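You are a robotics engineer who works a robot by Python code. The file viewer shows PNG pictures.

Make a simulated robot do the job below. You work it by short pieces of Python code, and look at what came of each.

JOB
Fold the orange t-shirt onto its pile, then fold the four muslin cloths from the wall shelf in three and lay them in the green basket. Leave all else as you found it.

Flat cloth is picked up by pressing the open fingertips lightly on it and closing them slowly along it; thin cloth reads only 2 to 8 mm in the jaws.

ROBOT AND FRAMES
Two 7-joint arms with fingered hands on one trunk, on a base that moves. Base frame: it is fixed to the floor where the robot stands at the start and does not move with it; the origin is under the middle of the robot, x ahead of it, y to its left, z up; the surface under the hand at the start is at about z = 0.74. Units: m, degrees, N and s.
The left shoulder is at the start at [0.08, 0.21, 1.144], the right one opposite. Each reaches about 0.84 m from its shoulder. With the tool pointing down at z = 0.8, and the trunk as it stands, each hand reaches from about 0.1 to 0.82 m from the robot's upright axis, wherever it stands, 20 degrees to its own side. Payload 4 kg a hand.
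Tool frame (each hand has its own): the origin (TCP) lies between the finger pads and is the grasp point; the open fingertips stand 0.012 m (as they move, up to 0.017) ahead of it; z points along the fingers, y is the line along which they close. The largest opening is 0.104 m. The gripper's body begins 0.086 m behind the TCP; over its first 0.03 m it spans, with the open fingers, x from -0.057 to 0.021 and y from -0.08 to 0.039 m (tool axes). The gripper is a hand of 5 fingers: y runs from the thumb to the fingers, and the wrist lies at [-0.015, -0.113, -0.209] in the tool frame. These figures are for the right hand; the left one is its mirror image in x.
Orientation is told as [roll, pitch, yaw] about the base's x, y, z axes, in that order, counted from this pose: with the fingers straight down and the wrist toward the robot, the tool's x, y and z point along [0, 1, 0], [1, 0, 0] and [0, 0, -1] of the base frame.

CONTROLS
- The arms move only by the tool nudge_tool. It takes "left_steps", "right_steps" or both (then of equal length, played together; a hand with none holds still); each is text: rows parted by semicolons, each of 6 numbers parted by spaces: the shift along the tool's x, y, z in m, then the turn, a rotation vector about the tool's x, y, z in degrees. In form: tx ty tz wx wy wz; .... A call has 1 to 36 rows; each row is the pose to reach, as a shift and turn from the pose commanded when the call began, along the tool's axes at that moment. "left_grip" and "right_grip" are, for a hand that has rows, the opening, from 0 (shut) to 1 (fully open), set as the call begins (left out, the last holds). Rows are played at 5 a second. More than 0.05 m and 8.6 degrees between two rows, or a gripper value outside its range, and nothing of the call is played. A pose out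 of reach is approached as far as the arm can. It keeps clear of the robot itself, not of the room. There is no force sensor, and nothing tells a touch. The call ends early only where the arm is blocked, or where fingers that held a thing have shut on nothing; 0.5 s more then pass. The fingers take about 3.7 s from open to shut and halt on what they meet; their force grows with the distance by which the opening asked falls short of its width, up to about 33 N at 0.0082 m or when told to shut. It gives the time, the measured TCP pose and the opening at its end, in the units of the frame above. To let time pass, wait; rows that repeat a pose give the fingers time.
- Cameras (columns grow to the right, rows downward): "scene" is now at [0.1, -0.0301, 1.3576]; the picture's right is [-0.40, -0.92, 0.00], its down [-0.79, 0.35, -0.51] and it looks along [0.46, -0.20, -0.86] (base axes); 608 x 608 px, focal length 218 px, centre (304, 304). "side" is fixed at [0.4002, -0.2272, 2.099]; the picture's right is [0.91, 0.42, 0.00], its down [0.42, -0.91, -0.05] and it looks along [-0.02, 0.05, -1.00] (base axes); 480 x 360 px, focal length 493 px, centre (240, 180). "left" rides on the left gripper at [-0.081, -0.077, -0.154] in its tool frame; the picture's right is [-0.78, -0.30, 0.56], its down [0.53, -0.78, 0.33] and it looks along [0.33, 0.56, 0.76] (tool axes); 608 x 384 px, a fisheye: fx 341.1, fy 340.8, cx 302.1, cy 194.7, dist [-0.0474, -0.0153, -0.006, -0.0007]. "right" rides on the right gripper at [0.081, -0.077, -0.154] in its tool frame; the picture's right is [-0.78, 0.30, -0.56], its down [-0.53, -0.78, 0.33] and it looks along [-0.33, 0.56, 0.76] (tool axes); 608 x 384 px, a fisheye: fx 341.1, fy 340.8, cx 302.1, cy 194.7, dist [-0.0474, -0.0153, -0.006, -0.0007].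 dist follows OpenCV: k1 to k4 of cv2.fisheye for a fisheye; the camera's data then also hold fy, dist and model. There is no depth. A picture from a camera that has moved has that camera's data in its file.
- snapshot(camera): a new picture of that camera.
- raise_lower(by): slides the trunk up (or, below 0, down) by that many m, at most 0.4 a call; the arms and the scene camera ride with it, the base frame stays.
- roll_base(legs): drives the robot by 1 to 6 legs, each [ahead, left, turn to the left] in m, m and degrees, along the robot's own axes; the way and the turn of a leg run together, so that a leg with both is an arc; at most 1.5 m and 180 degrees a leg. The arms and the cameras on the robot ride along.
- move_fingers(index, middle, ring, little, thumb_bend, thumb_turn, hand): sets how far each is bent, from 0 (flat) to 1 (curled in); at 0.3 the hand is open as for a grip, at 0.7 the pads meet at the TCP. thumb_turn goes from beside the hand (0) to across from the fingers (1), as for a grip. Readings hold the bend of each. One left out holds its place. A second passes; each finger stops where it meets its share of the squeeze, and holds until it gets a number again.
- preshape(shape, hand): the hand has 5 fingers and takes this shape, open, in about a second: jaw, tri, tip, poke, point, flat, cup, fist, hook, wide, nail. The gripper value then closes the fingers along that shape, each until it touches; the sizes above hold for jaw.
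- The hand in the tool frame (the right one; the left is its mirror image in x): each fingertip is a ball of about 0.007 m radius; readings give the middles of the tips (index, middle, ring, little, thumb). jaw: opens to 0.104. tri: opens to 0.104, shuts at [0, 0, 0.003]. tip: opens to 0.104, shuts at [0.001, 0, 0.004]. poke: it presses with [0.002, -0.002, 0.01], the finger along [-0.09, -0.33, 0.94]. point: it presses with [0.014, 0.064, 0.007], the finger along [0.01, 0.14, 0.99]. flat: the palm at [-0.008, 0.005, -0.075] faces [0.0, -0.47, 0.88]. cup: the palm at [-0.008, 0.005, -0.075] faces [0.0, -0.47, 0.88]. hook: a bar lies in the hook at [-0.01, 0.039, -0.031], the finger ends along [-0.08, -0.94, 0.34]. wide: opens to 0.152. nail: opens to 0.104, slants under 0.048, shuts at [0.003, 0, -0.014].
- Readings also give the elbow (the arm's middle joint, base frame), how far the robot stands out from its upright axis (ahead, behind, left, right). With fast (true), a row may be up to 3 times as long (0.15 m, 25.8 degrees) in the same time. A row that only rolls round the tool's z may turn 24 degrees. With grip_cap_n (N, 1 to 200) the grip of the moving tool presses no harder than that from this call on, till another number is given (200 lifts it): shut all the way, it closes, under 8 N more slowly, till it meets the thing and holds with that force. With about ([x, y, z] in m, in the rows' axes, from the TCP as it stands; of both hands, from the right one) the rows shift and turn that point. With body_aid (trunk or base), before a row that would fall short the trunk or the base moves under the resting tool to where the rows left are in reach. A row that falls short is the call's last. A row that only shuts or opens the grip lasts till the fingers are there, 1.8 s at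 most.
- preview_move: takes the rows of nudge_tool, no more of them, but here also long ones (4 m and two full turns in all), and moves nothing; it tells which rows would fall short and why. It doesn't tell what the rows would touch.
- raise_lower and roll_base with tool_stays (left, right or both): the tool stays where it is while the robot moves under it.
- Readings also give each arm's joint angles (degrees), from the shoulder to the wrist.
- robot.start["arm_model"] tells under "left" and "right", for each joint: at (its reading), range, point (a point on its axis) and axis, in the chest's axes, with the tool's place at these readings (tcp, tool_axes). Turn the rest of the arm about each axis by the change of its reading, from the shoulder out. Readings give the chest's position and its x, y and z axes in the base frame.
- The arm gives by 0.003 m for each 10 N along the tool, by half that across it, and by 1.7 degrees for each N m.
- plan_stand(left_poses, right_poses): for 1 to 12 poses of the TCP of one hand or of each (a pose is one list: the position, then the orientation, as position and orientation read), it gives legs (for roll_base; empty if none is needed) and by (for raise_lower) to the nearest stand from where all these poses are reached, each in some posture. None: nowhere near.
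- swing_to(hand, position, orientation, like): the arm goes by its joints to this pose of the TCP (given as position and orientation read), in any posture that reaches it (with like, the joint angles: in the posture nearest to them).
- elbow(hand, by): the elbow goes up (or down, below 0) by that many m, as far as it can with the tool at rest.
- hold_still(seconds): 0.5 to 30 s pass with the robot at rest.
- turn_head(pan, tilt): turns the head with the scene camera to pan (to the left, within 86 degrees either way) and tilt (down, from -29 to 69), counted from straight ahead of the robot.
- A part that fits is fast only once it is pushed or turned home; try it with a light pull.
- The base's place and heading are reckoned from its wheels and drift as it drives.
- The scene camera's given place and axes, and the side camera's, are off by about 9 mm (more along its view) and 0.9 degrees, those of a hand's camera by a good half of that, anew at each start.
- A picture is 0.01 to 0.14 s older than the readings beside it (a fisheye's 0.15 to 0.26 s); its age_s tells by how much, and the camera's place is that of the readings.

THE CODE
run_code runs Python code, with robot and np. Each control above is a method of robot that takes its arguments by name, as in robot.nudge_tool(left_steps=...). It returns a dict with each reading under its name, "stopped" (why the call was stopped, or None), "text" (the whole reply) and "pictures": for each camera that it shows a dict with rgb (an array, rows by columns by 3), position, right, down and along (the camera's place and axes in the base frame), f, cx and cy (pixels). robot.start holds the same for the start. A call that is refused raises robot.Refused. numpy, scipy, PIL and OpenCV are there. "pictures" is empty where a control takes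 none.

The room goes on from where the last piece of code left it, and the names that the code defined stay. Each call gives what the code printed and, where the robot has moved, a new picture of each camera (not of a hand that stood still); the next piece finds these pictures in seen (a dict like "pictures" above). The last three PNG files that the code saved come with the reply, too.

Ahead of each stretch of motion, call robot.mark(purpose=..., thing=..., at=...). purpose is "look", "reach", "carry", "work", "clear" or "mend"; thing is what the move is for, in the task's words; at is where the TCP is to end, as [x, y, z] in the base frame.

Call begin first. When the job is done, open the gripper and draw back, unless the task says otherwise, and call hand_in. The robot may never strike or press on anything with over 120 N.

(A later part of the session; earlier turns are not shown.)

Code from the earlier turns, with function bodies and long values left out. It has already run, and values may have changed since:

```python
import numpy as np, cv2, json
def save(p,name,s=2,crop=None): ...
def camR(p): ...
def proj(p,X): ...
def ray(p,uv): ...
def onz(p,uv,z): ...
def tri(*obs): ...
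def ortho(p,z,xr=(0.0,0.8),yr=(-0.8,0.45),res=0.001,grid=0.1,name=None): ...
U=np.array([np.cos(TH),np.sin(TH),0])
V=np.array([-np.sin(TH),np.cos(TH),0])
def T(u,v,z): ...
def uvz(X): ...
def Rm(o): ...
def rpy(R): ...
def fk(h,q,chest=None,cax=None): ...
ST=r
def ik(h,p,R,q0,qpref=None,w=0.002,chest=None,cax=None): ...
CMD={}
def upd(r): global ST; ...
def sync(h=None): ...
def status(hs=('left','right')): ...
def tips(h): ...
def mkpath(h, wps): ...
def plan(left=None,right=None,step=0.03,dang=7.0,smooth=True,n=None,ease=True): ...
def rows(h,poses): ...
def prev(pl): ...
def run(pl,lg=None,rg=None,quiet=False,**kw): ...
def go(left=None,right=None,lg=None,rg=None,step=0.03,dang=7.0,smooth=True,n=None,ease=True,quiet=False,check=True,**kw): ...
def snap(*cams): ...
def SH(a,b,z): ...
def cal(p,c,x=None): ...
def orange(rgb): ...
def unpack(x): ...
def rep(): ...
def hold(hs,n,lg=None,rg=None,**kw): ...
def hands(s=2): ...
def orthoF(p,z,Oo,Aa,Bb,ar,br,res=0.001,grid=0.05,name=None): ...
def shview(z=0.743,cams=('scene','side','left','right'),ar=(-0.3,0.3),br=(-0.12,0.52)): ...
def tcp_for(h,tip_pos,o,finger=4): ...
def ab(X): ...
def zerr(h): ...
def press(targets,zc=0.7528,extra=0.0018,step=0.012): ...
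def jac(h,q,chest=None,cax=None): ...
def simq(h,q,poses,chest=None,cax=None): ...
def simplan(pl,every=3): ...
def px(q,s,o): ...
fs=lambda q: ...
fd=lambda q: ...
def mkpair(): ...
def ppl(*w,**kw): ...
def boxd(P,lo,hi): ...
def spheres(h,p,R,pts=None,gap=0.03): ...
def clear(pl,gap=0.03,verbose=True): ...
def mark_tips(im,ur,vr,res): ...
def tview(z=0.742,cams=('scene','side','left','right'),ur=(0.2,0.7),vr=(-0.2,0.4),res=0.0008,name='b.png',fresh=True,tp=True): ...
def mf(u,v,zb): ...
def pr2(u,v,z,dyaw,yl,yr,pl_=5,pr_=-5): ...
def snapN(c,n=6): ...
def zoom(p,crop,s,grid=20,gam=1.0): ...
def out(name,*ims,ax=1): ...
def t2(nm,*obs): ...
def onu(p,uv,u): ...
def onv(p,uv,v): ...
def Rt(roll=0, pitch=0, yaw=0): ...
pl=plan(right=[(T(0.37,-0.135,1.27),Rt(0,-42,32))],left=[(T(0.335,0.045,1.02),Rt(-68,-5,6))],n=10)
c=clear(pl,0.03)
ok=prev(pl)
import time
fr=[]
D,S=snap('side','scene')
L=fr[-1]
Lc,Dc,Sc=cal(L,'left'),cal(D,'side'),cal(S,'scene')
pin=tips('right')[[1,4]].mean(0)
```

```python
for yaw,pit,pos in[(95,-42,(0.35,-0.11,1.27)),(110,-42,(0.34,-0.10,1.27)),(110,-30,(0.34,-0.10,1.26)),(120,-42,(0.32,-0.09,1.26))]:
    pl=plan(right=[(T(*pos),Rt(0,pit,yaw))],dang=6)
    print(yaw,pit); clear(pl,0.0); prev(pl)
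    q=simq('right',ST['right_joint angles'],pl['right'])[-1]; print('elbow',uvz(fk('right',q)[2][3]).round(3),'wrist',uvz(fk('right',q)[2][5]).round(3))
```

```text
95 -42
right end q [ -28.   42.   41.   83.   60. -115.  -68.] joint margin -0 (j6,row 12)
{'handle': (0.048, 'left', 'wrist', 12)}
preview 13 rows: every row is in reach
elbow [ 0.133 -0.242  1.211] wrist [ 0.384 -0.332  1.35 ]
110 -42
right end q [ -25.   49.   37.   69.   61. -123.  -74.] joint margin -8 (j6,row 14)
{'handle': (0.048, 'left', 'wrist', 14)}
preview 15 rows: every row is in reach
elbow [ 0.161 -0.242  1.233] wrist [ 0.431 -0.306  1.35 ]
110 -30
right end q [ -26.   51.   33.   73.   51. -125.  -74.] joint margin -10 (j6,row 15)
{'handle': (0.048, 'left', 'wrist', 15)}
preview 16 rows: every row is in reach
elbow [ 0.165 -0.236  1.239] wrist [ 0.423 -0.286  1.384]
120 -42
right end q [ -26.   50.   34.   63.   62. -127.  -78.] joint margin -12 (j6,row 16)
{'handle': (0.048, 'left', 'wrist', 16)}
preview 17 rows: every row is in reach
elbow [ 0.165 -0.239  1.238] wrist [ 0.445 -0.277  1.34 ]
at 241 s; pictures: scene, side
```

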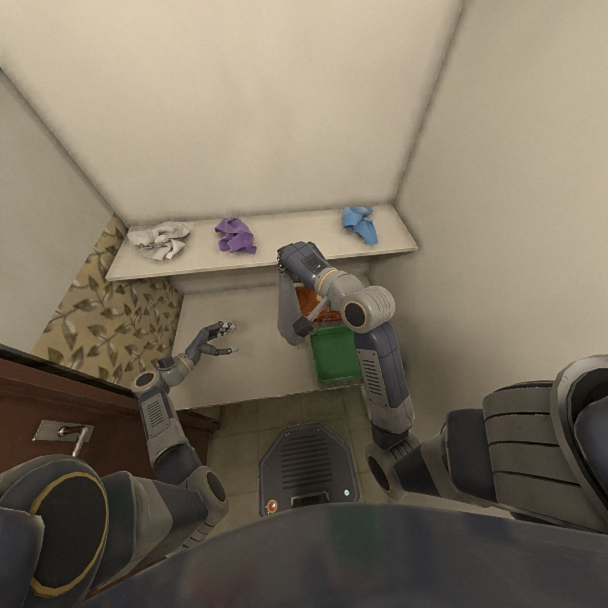

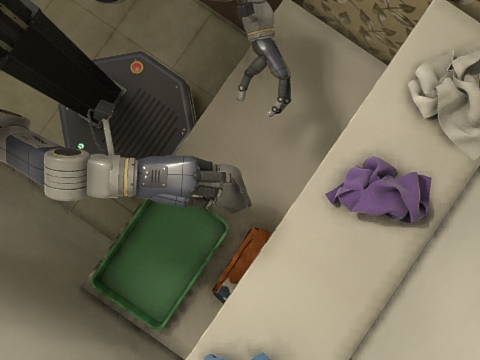

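```python
pl=plan(right=[(T(0.335,-0.125,1.28),Rt(0,-54,104))],n=15)
clear(pl,0.0)
if prev(pl):
    robot.mark(purpose='work',thing='grey muslin cloth',at=list(T(0.335,-0.125,1.28)))
    run(pl); print(uvz(tips('right')).round(3))
    time.sleep(1.5)
    S,D,L,R=snap('scene','side','left','right')
    out('a.png',zoom(L,(330,0,608,350),3,gam=0.7),zoom(S,(240,250,340,400),6,gam=0.8))
    out('b.png',zoom(D,(150,110,280,240),6),zoom(R,(60,150,380,384),3,gam=0.7))
```

```text
right end q [ -25.   43.   43.   74.   72. -121.  -71.] joint margin -6 (j6,row 14)
{'handle': (0.048, 'left', 'wrist', 14)}
preview 15 rows: every row is in reach
t 244.1 stopped None chest z 1.4423
right pos [ 0.311 -0.181  1.28 ] err mm [ 1.5 -1.3  0.3] rpy [0.4, -54.2, 93.6] gap 0.0 elbow uvz [ 0.133 -0.294  1.195] q [-14.5, 38.0, 24.8, 74.5, 83.9, -112.9, -68.4]
[[ 0.334 -0.132  1.274]
 [ 0.341 -0.11   1.286]
 [ 0.364 -0.12   1.28 ]
 [ 0.379 -0.124  1.289]
 [ 0.341 -0.122  1.288]]
at 246 s; pictures: scene, right, side, a.png, b.png
```

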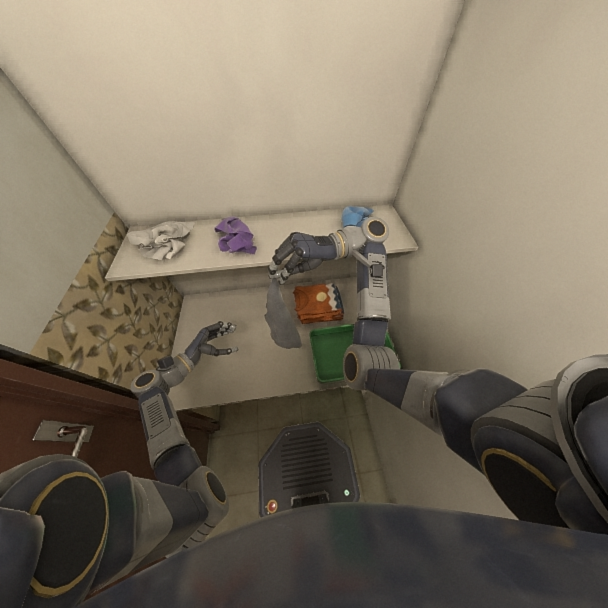

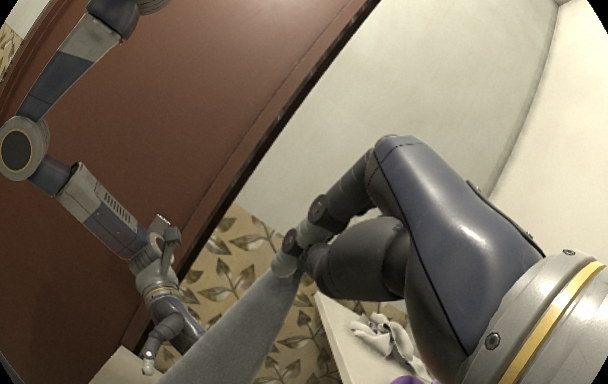

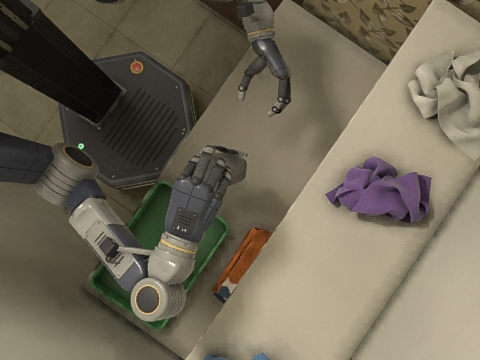

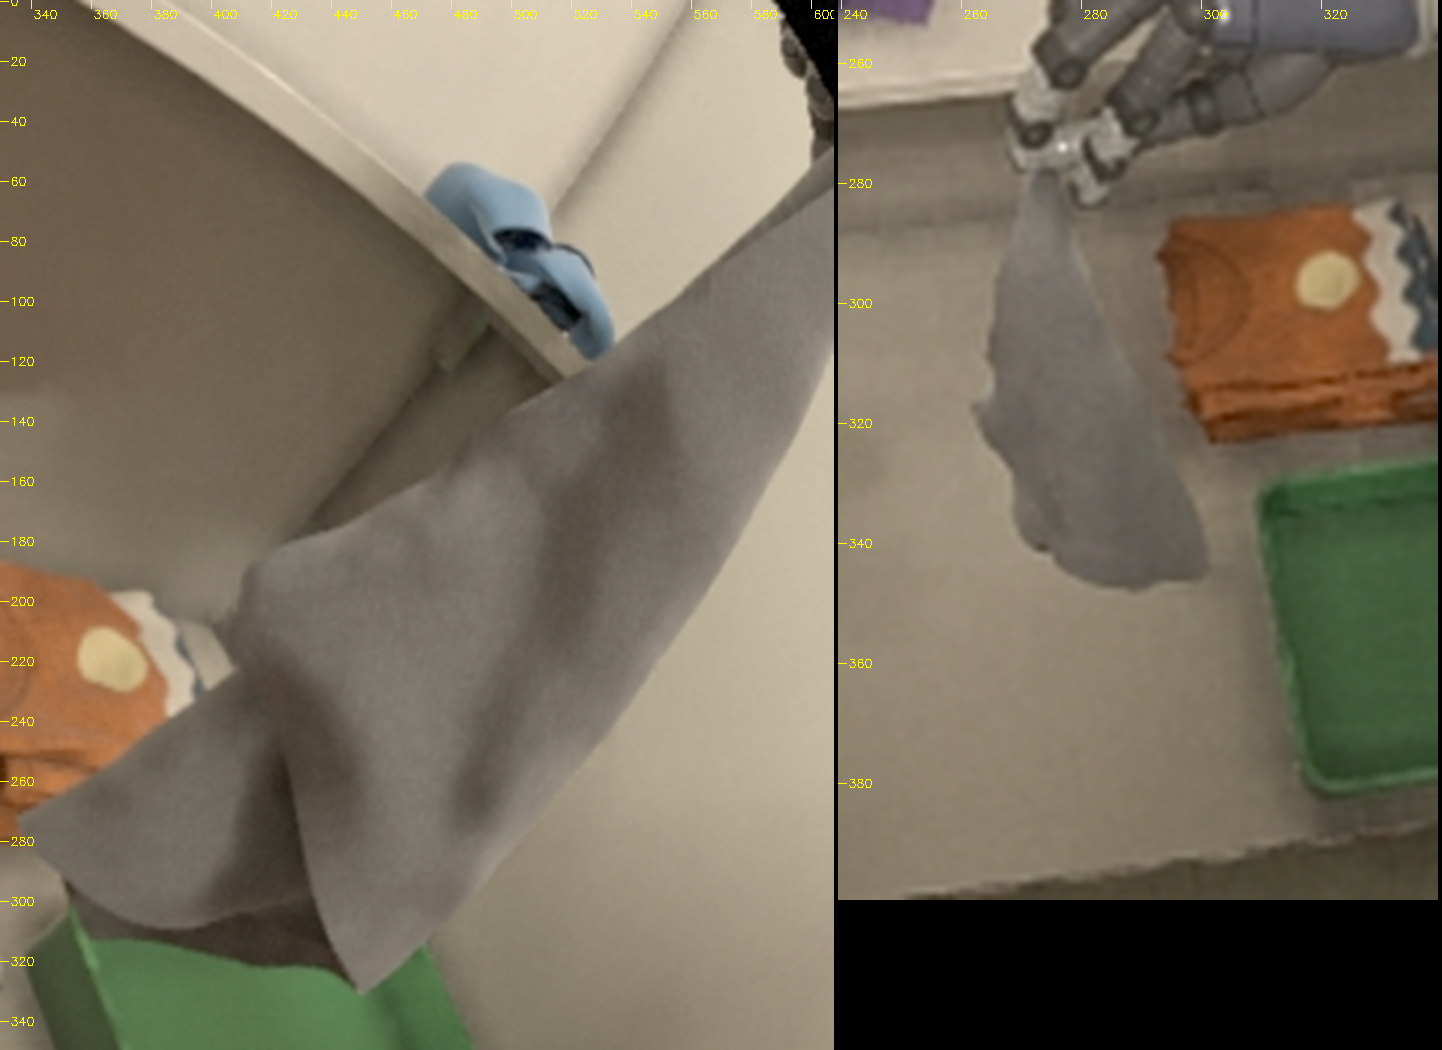

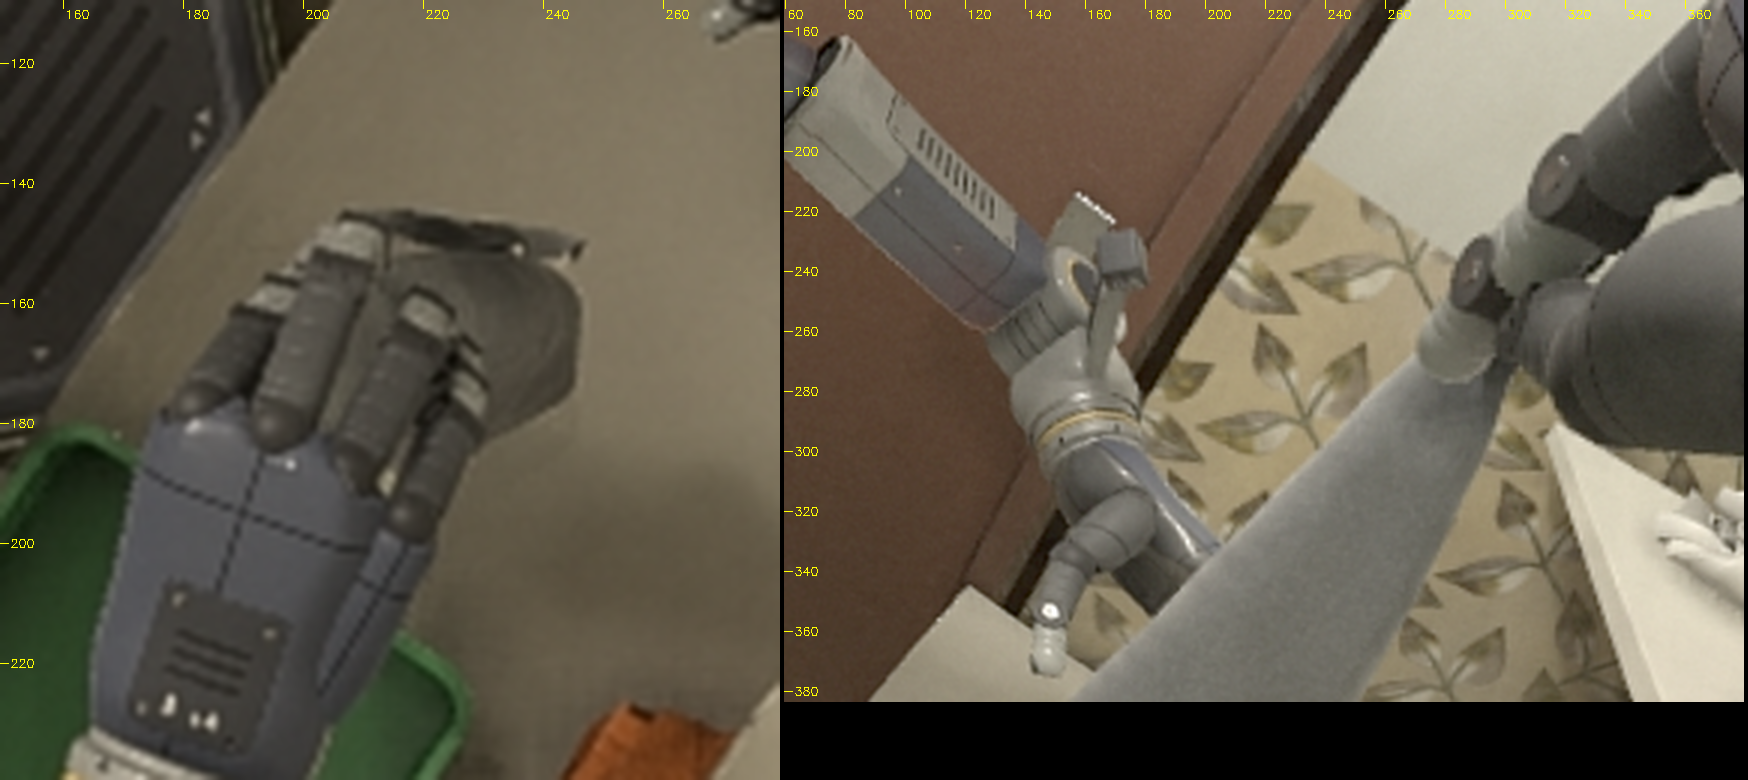

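```python
time.sleep(2)
L=snapN('left',2); D=snapN('side',2); S=snapN('scene',2)
out('a.png',zoom(L,(330,110,560,350),4.2,gam=0.7),zoom(S,(250,290,315,360),10,gam=0.8))
out('b.png',zoom(D,(185,125,270,205),10))
```

```text
at 249 s; pictures: a.png, b.png
```

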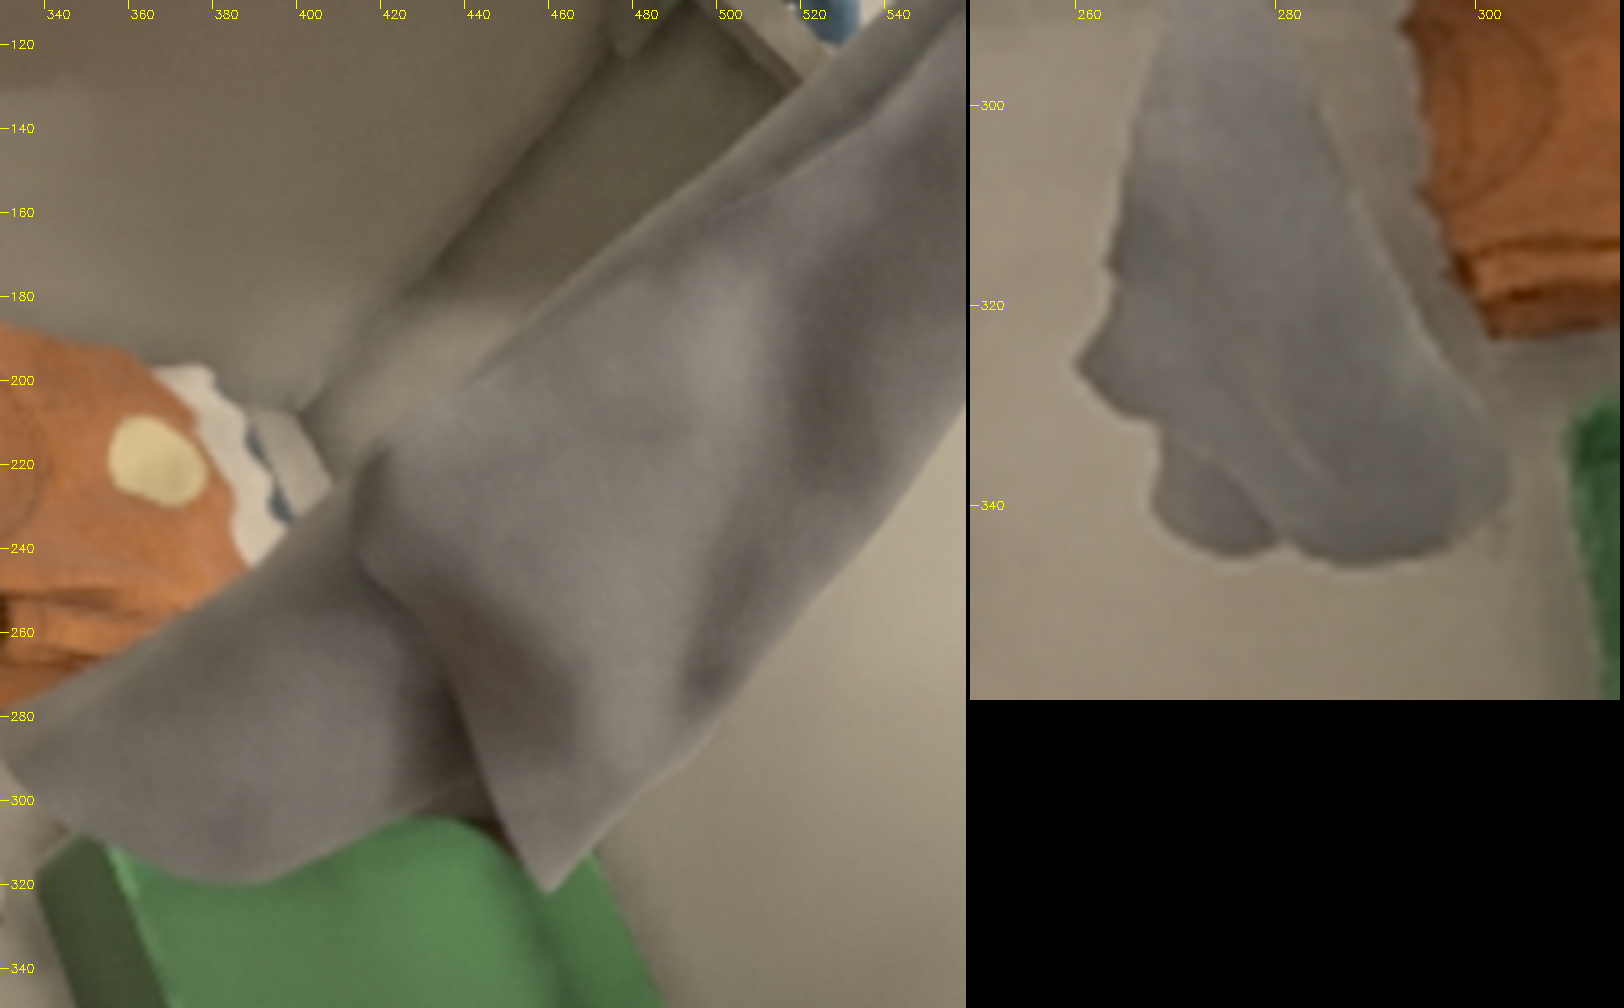

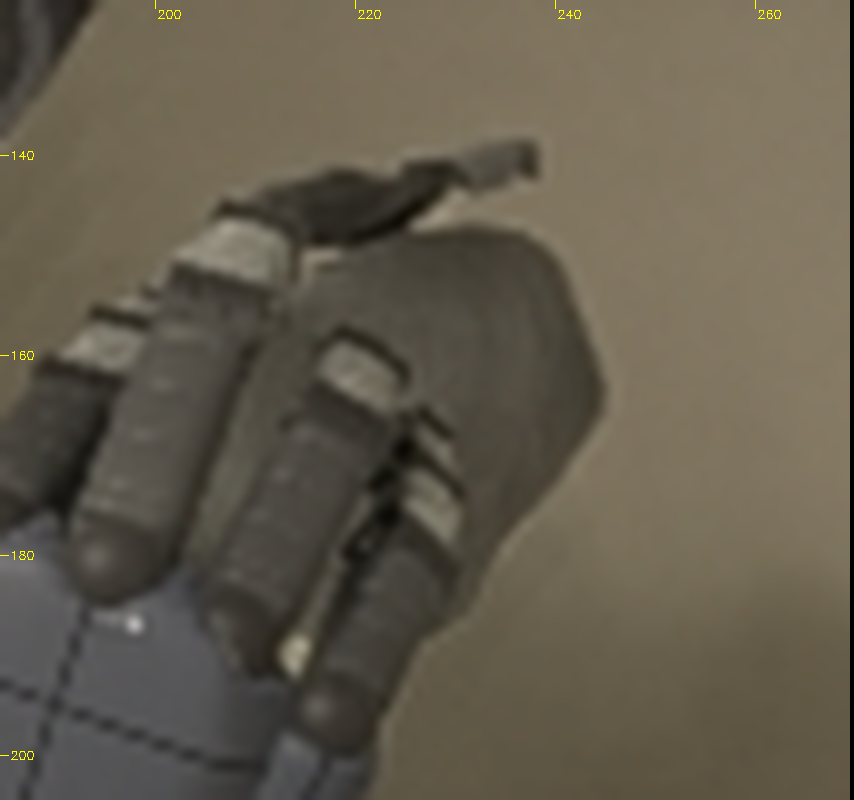

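```python
seq=[]
for i in range(8):
    seq.append(snap('side')[0]); time.sleep(0.2)
L,D,S=snap('left','side','scene')
out('a.png',*[zoom(f,(205,128,250,165),4.4,grid=0) for f in seq])
out('b.png',zoom(L,(385,170,500,300),6,gam=0.7),zoom(S,(250,305,290,350),12,gam=0.8,grid=10),zoom(D,(205,125,250,165),10,grid=10))
```

```text
at 250 s; pictures: a.png, b.png
```

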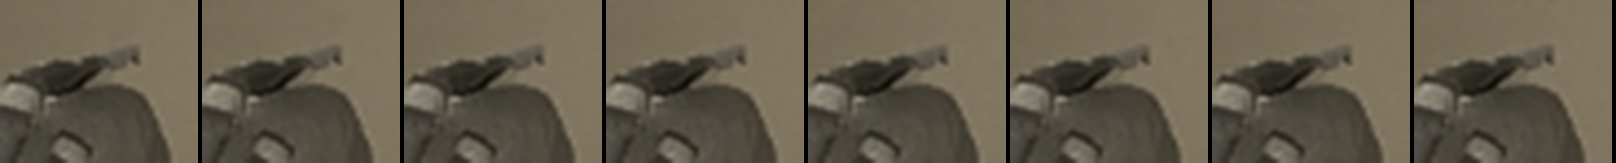

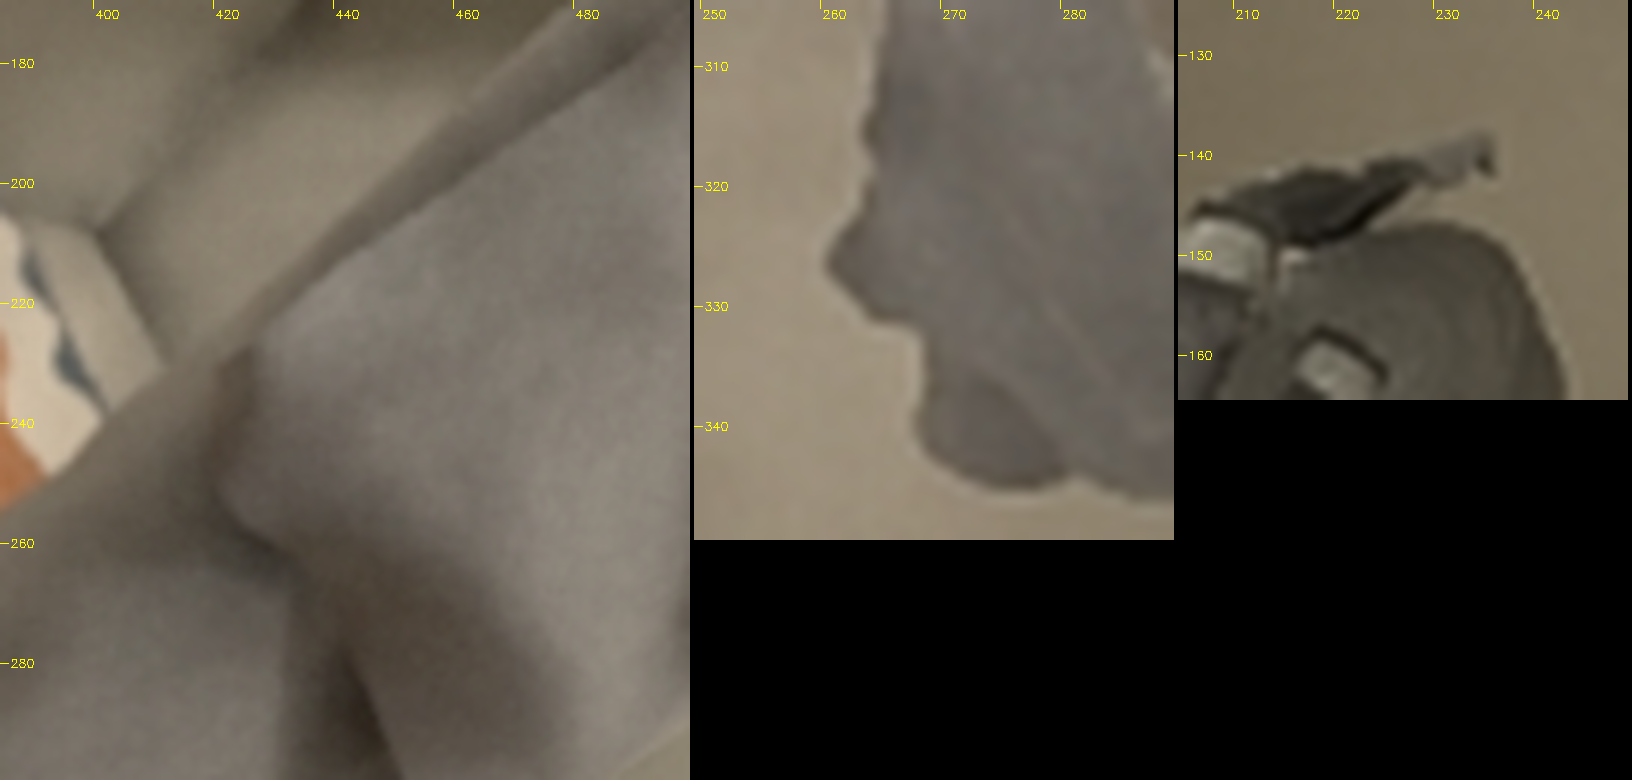

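```python
Lc,Dc,Sc=cal(L,'left'),cal(D,'side'),cal(S,'scene')
pin=tips('right')[[1,4]].mean(0); print('pinch',uvz(pin).round(3))
A=t2('A',(Dc,(235.6,138.3)),(Sc,(260.3,326.3)),(Lc,(423,240))); print(np.linalg.norm(A-pin))
t2('A DS',(Dc,(235.6,138.3)),(Sc,(260.3,326.3)))
t2('A DL',(Dc,(235.6,138.3)),(Lc,(423,240)))
t2('hem1',(Sc,(267.5,332)),(Lc,(437,266)))
t2('hem2',(Sc,(281,344)),(Lc,(462,320)))
for uv in[(226,142),(216,145),(207,146),(230,147),(238,150),(243,163)]: print(uv,uvz(onz(Dc,uv,1.01)).round(3),uvz(onz(Dc,uv,0.92)).round(3))
print(uvz(tips('left')).round(3))
```

```text
pinch [ 0.341 -0.116  1.287]
A [ 0.346 -0.048  1.048] [0.8 3.6 3.1]
0.24821350481046245
A DS [ 0.346 -0.048  1.056] [0.2 0.2]
A DL [ 0.344 -0.048  1.046] [0.9 0.9]
hem1 [ 0.331 -0.068  1.036] [1.8 1.8]
hem2 [ 0.293 -0.105  1.014] [2.6 2.6]
(226, 142) [ 0.329 -0.062  1.01 ] [ 0.32  -0.054  0.92 ]
(216, 145) [ 0.314 -0.08   1.01 ] [ 0.304 -0.074  0.92 ]
(207, 146) [ 0.299 -0.093  1.01 ] [ 0.287 -0.088  0.92 ]
(230, 147) [ 0.342 -0.066  1.01 ] [ 0.335 -0.059  0.92 ]
(238, 150) [ 0.361 -0.062  1.01 ] [ 0.355 -0.054  0.92 ]
(243, 163) [ 0.386 -0.08   1.01 ] [ 0.383 -0.073  0.92 ]
[[0.372 0.042 1.027]
 [0.373 0.049 1.011]
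 [0.374 0.058 0.997]
 [0.374 0.076 0.989]
 [0.3   0.038 1.016]]
at 250 s; pictures: none, as the robot has not moved
```

```python
RL=Rt(-66,0,-30); P=T(0.335,-0.064,1.063)
print('tool axes uvz',[(np.round([a@U,a@V,a[2]],2)).tolist() for a in RL.T])
pre=P-0.045*RL[:,2]
pl=plan(left=[(pre,RL)],step=0.02,dang=6); c=clear(pl,0.03); ok=prev(pl)
pl2=plan(left=[(pre,RL),(P,RL)],step=0.02,dang=6); clear(pl2,0.03); prev(pl2)
if ok and c>0.02:
    robot.mark(purpose='reach',thing='grey muslin cloth',at=list(P))
    run(pl,lg=0.3)
    L,D,S=snap('left','side','scene'); print(uvz(tips('left')).round(3))
    out('a.png',zoom(L,(150,130,400,384),3.6,gam=0.7),zoom(S,(230,295,295,360),11,gam=0.8,grid=10))
    out('b.png',zoom(D,(195,95,285,175),10,grid=10))
```

```text
tool axes uvz [[0.2, 0.35, -0.91], [0.87, -0.5, 0.0], [-0.46, -0.79, -0.41]]
left end q [ 14.  24.   7.  62.  67. -98. -23.] joint margin 17 (j6,row 6)
{}
preview 7 rows: every row is in reach
left end q [  9.  18.   6.  66.  69. -93. -23.] joint margin 17 (j6,row 6)
{}
preview 10 rows: every row is in reach
t 251.4 stopped None chest z 1.4423
left pos [ 0.347 -0.089  1.081] err mm [ 1.8 -0.8 -0.7] rpy [-66.1, 0.1, -39.6] gap 0.0277 elbow uvz [0.071 0.097 1.159] q [13.7, 23.3, 6.7, 61.9, 67.5, -97.6, -22.9]
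[[ 0.373 -0.045  1.084]
 [ 0.378 -0.04   1.069]
 [ 0.383 -0.031  1.054]
 [ 0.394 -0.017  1.047]
 [ 0.336 -0.02   1.08 ]]
at 252 s; pictures: scene, left, side, a.png, b.png
```

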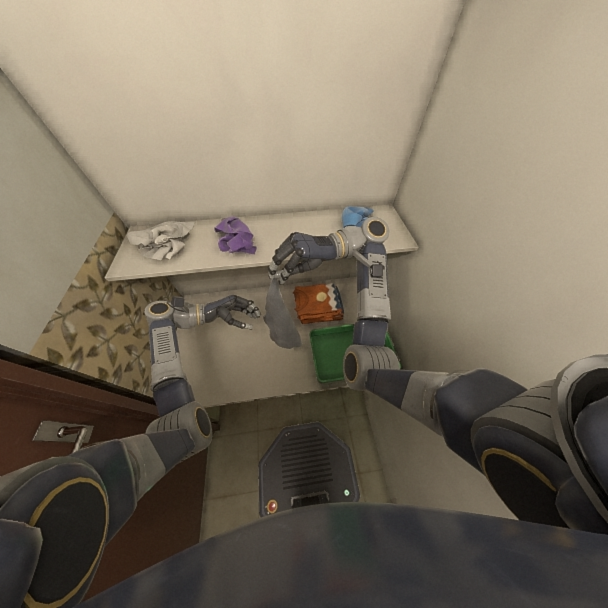

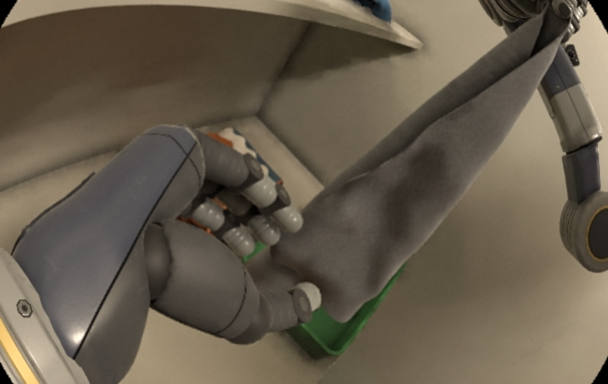

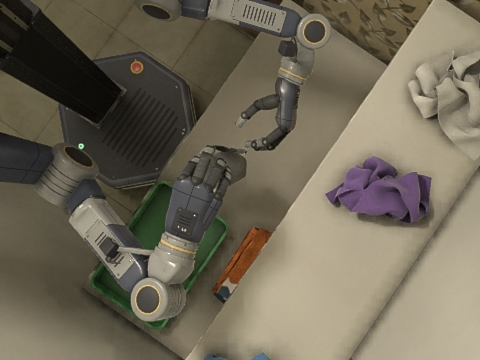

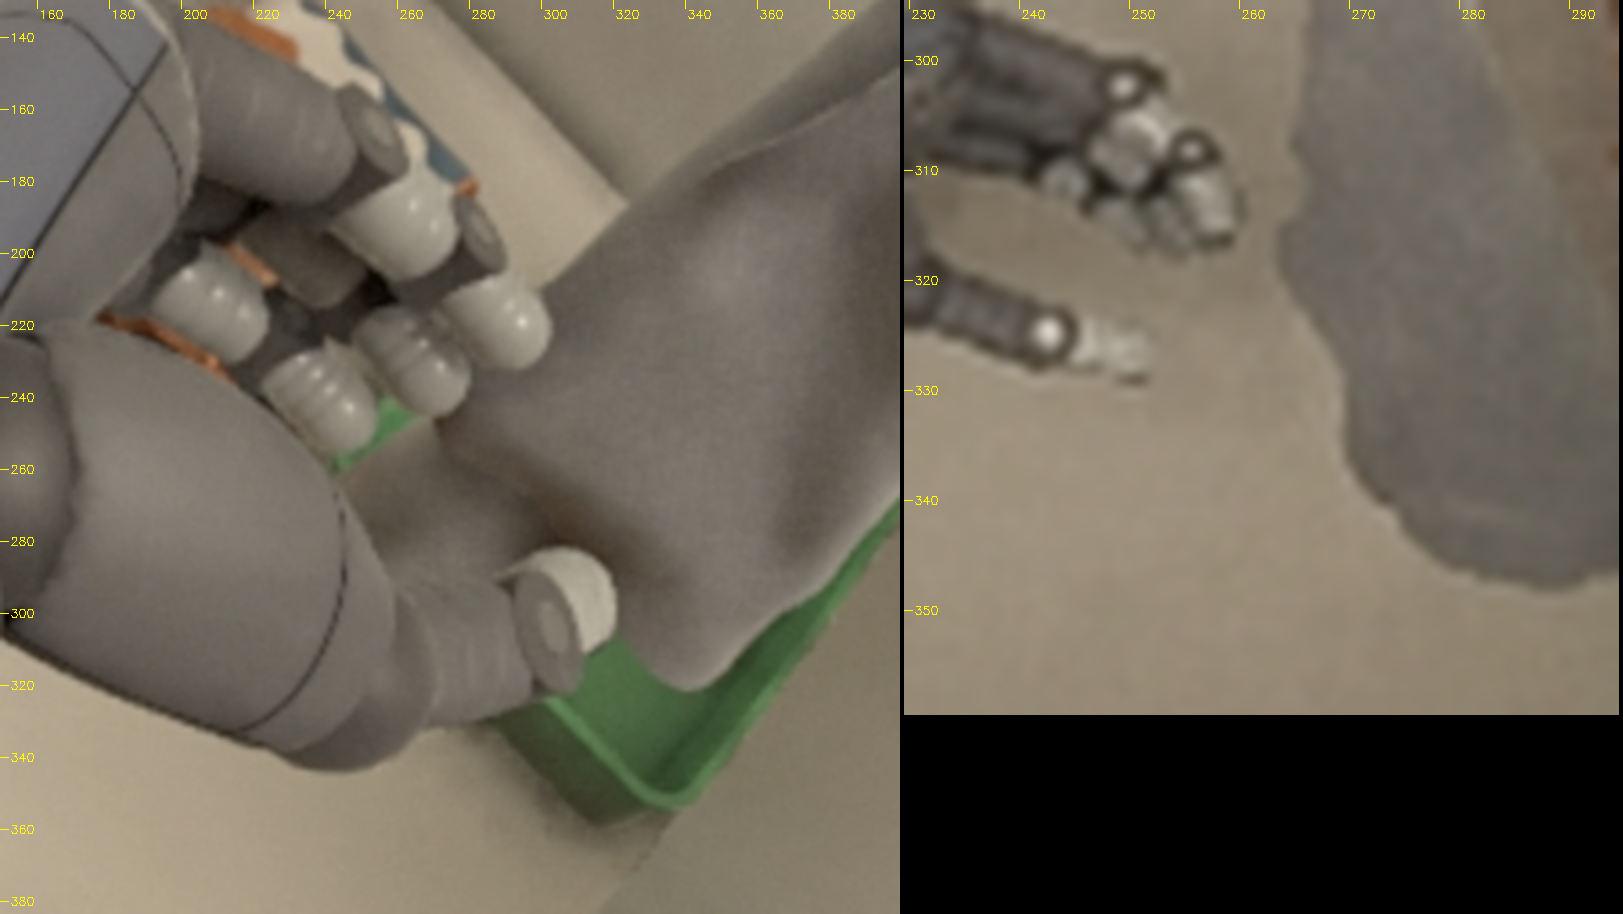

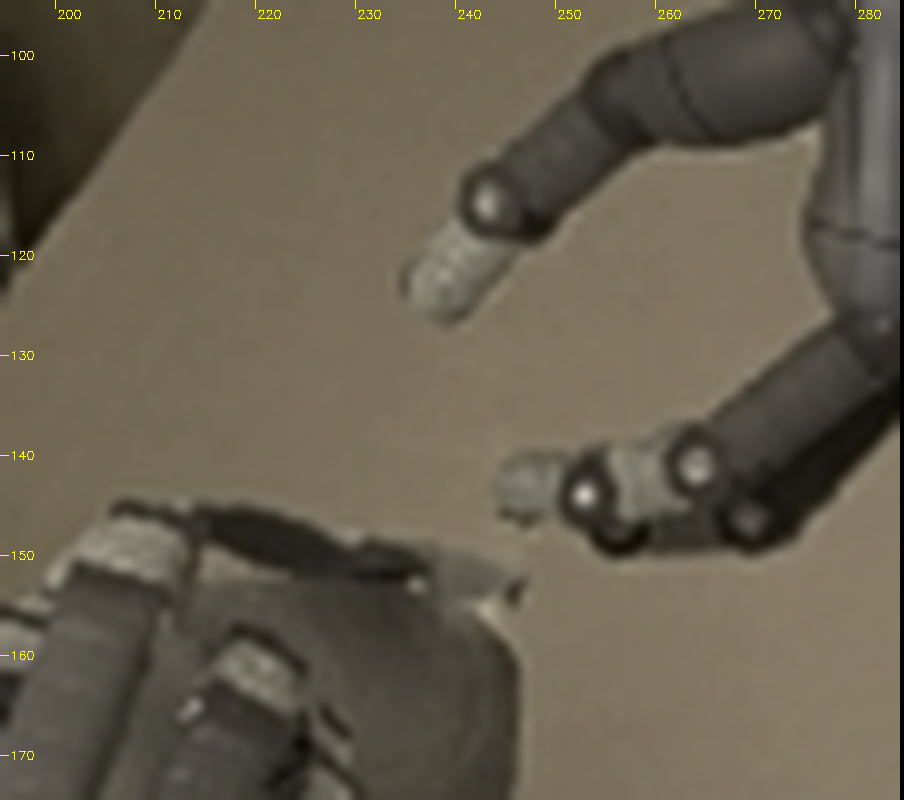

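```python
seq=[]
for i in range(14):
    r=robot.snapshot(camera='side'); seq.append((r['text'],r['pictures']['side'])); time.sleep(0.25)
print(r.keys(), r['text'][:200]); print([t[:14] for t,_ in seq])
out('a.png',np.hstack([zoom(f,(205,115,260,175),4,grid=0) for _,f in seq[:7]]),np.hstack([zoom(f,(205,115,260,175),4,grid=0) for _,f in seq[7:]]),ax=0)
```

```text
dict_keys(['stopped', 'text', 'taken', 'pictures']) taken
['taken', 'taken', 'taken', 'taken', 'taken', 'taken', 'taken', 'taken', 'taken', 'taken', 'taken', 'taken', 'taken', 'taken']
at 254 s; pictures: a.png
```

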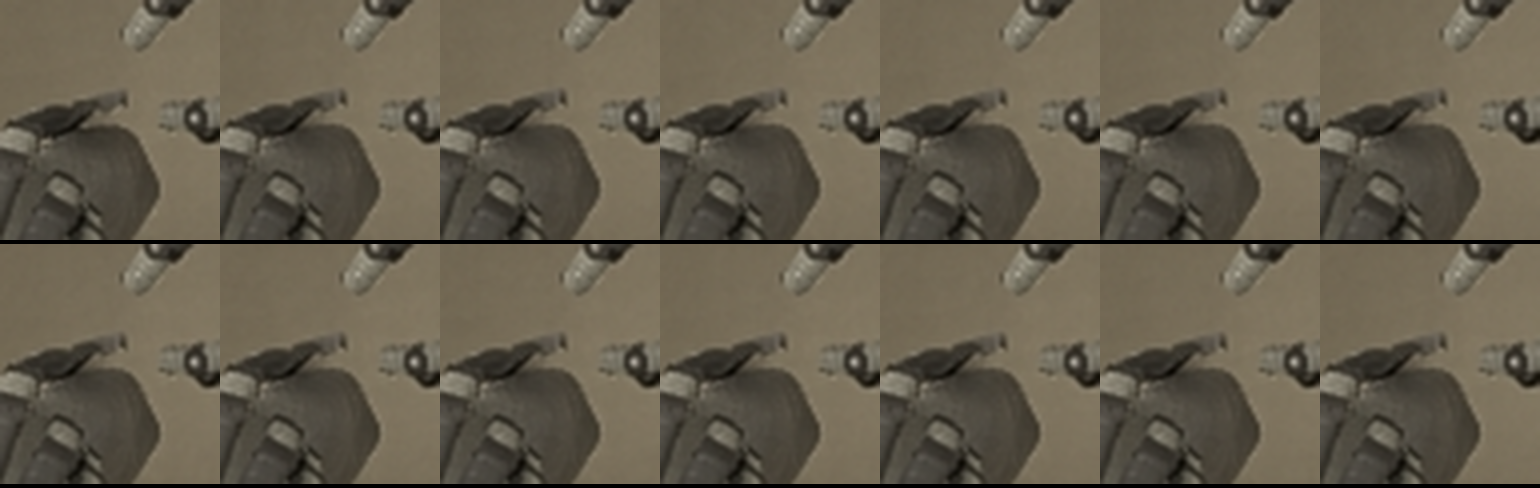

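```python
P2=P+0.007*RL[:,1]-0.003*RL[:,2]; p=CMD['left'][0]
run({'left':[(p*0.3+P2*0.7,RL),(P2,RL)]},quiet=True)
L,D,S=snap('left','side','scene'); status(['left']); print(uvz(tips('left')).round(3))
out('a.png',zoom(L,(150,130,400,384),3.6,gam=0.7),zoom(S,(230,295,295,360),11,gam=0.8,grid=10))
out('b.png',zoom(D,(195,105,285,185),10,grid=10))
```

```text
t 255.2 stopped None chest z 1.4423
left pos [ 0.328 -0.123  1.063] err mm [ 1.3 -0.9 -1.1] rpy [-66.1, 0.0, -39.5] gap 0.0277 elbow uvz [0.05  0.087 1.152] q [9.3, 18.9, 5.8, 64.3, 68.8, -92.0, -23.1]
[[ 0.36  -0.082  1.067]
 [ 0.365 -0.077  1.052]
 [ 0.369 -0.068  1.037]
 [ 0.38  -0.054  1.029]
 [ 0.322 -0.057  1.062]]
at 256 s; pictures: scene, left, side, a.png, b.png
```

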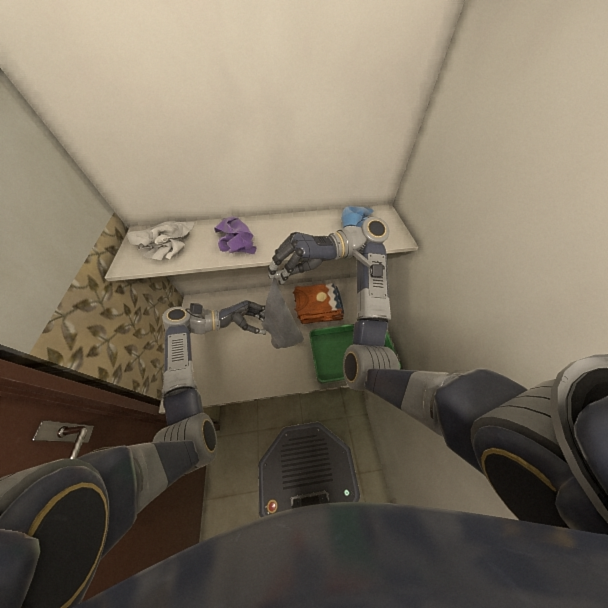

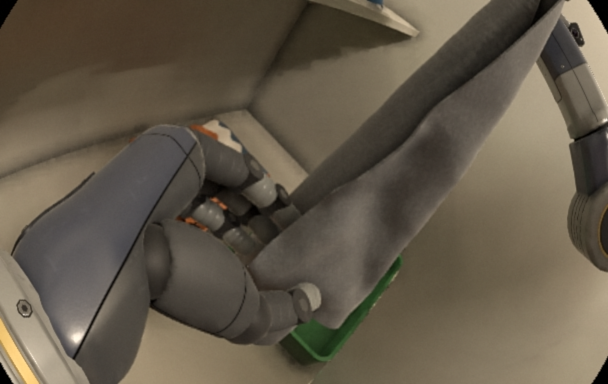

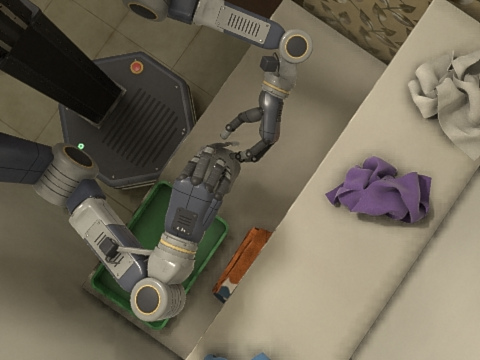

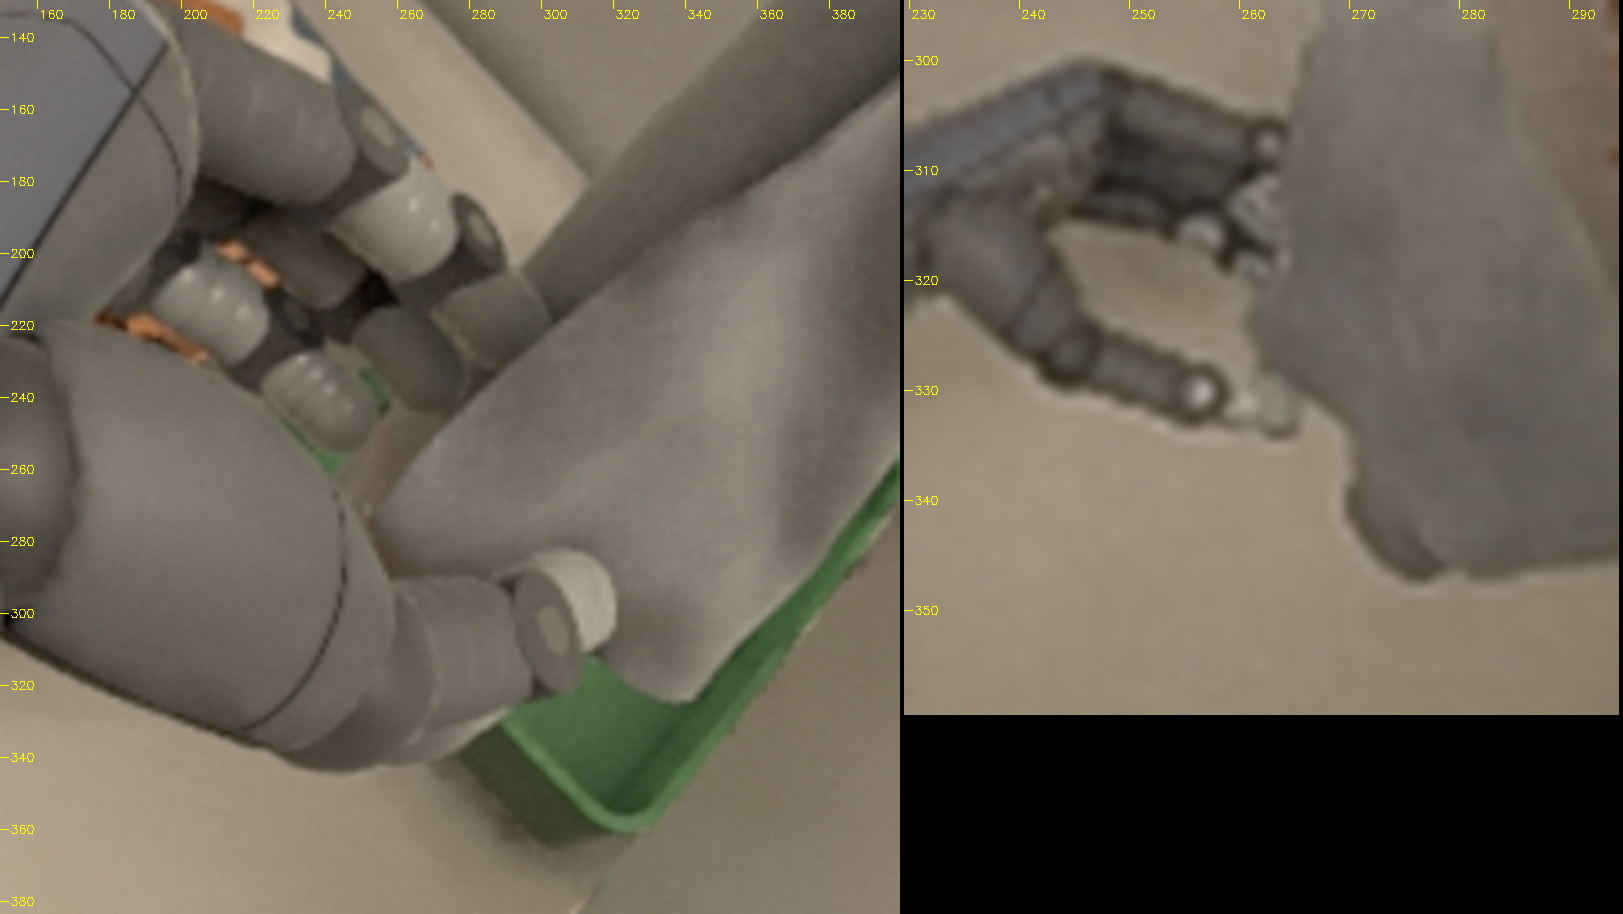

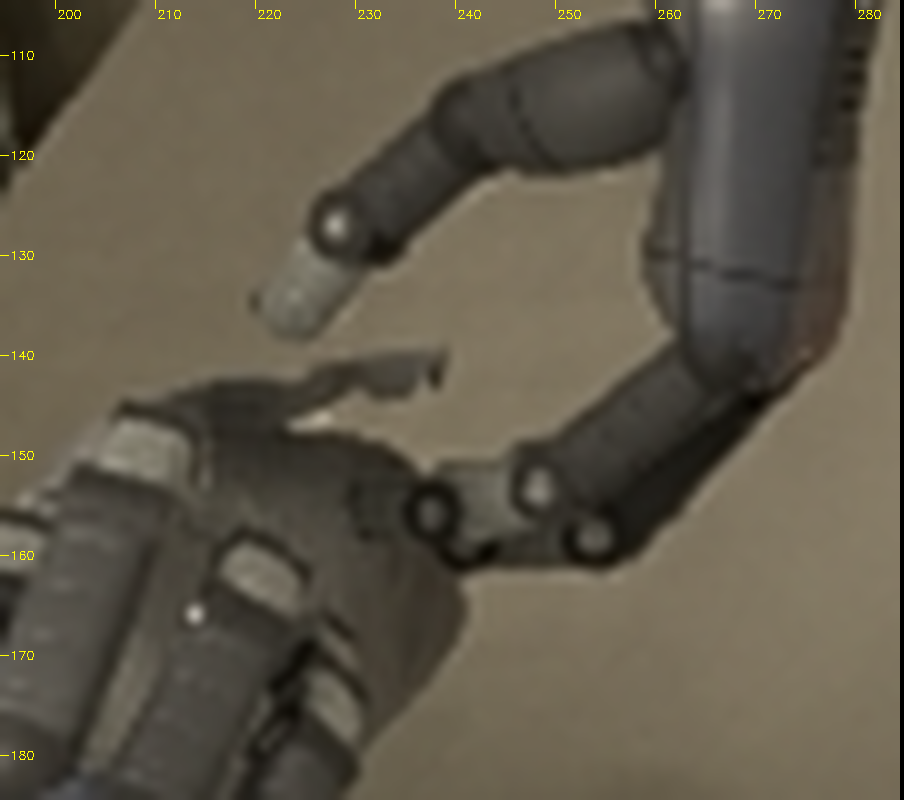

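```python
D0_,L0_=snap('side','left')
p=CMD['left'][0]; P3=p-0.005*RL[:,1]
run({'left':[(p*0.6+P3*0.4,RL),(p*0.3+P3*0.7,RL),(P3,RL),(P3,RL),(P3,RL),(P3,RL)]},lg=0,grip_cap_n=15)
L,D,S=snap('left','side','scene'); print(uvz(tips('left')).round(3))
out('a.png',zoom(L0_,(180,160,400,350),3.6,gam=0.7),zoom(L,(180,160,400,350),3.6,gam=0.7))
out('b.png',zoom(D0_,(195,105,275,185),9,grid=10),zoom(D,(195,105,275,185),9,grid=10))
```

```text
t 259.0 stopped None chest z 1.4423
left pos [ 0.324 -0.119  1.064] err mm [ 1.7 -0.6 -0.5] rpy [-66.1, 0.0, -39.5] gap 0.0 elbow uvz [0.046 0.087 1.151] q [9.6, 18.1, 6.0, 65.3, 68.7, -92.6, -23.0]
[[ 0.34  -0.07   1.068]
 [ 0.341 -0.064  1.051]
 [ 0.344 -0.052  1.038]
 [ 0.357 -0.04   1.03 ]
 [ 0.331 -0.063  1.061]]
at 260 s; pictures: scene, left, side, a.png, b.png
```

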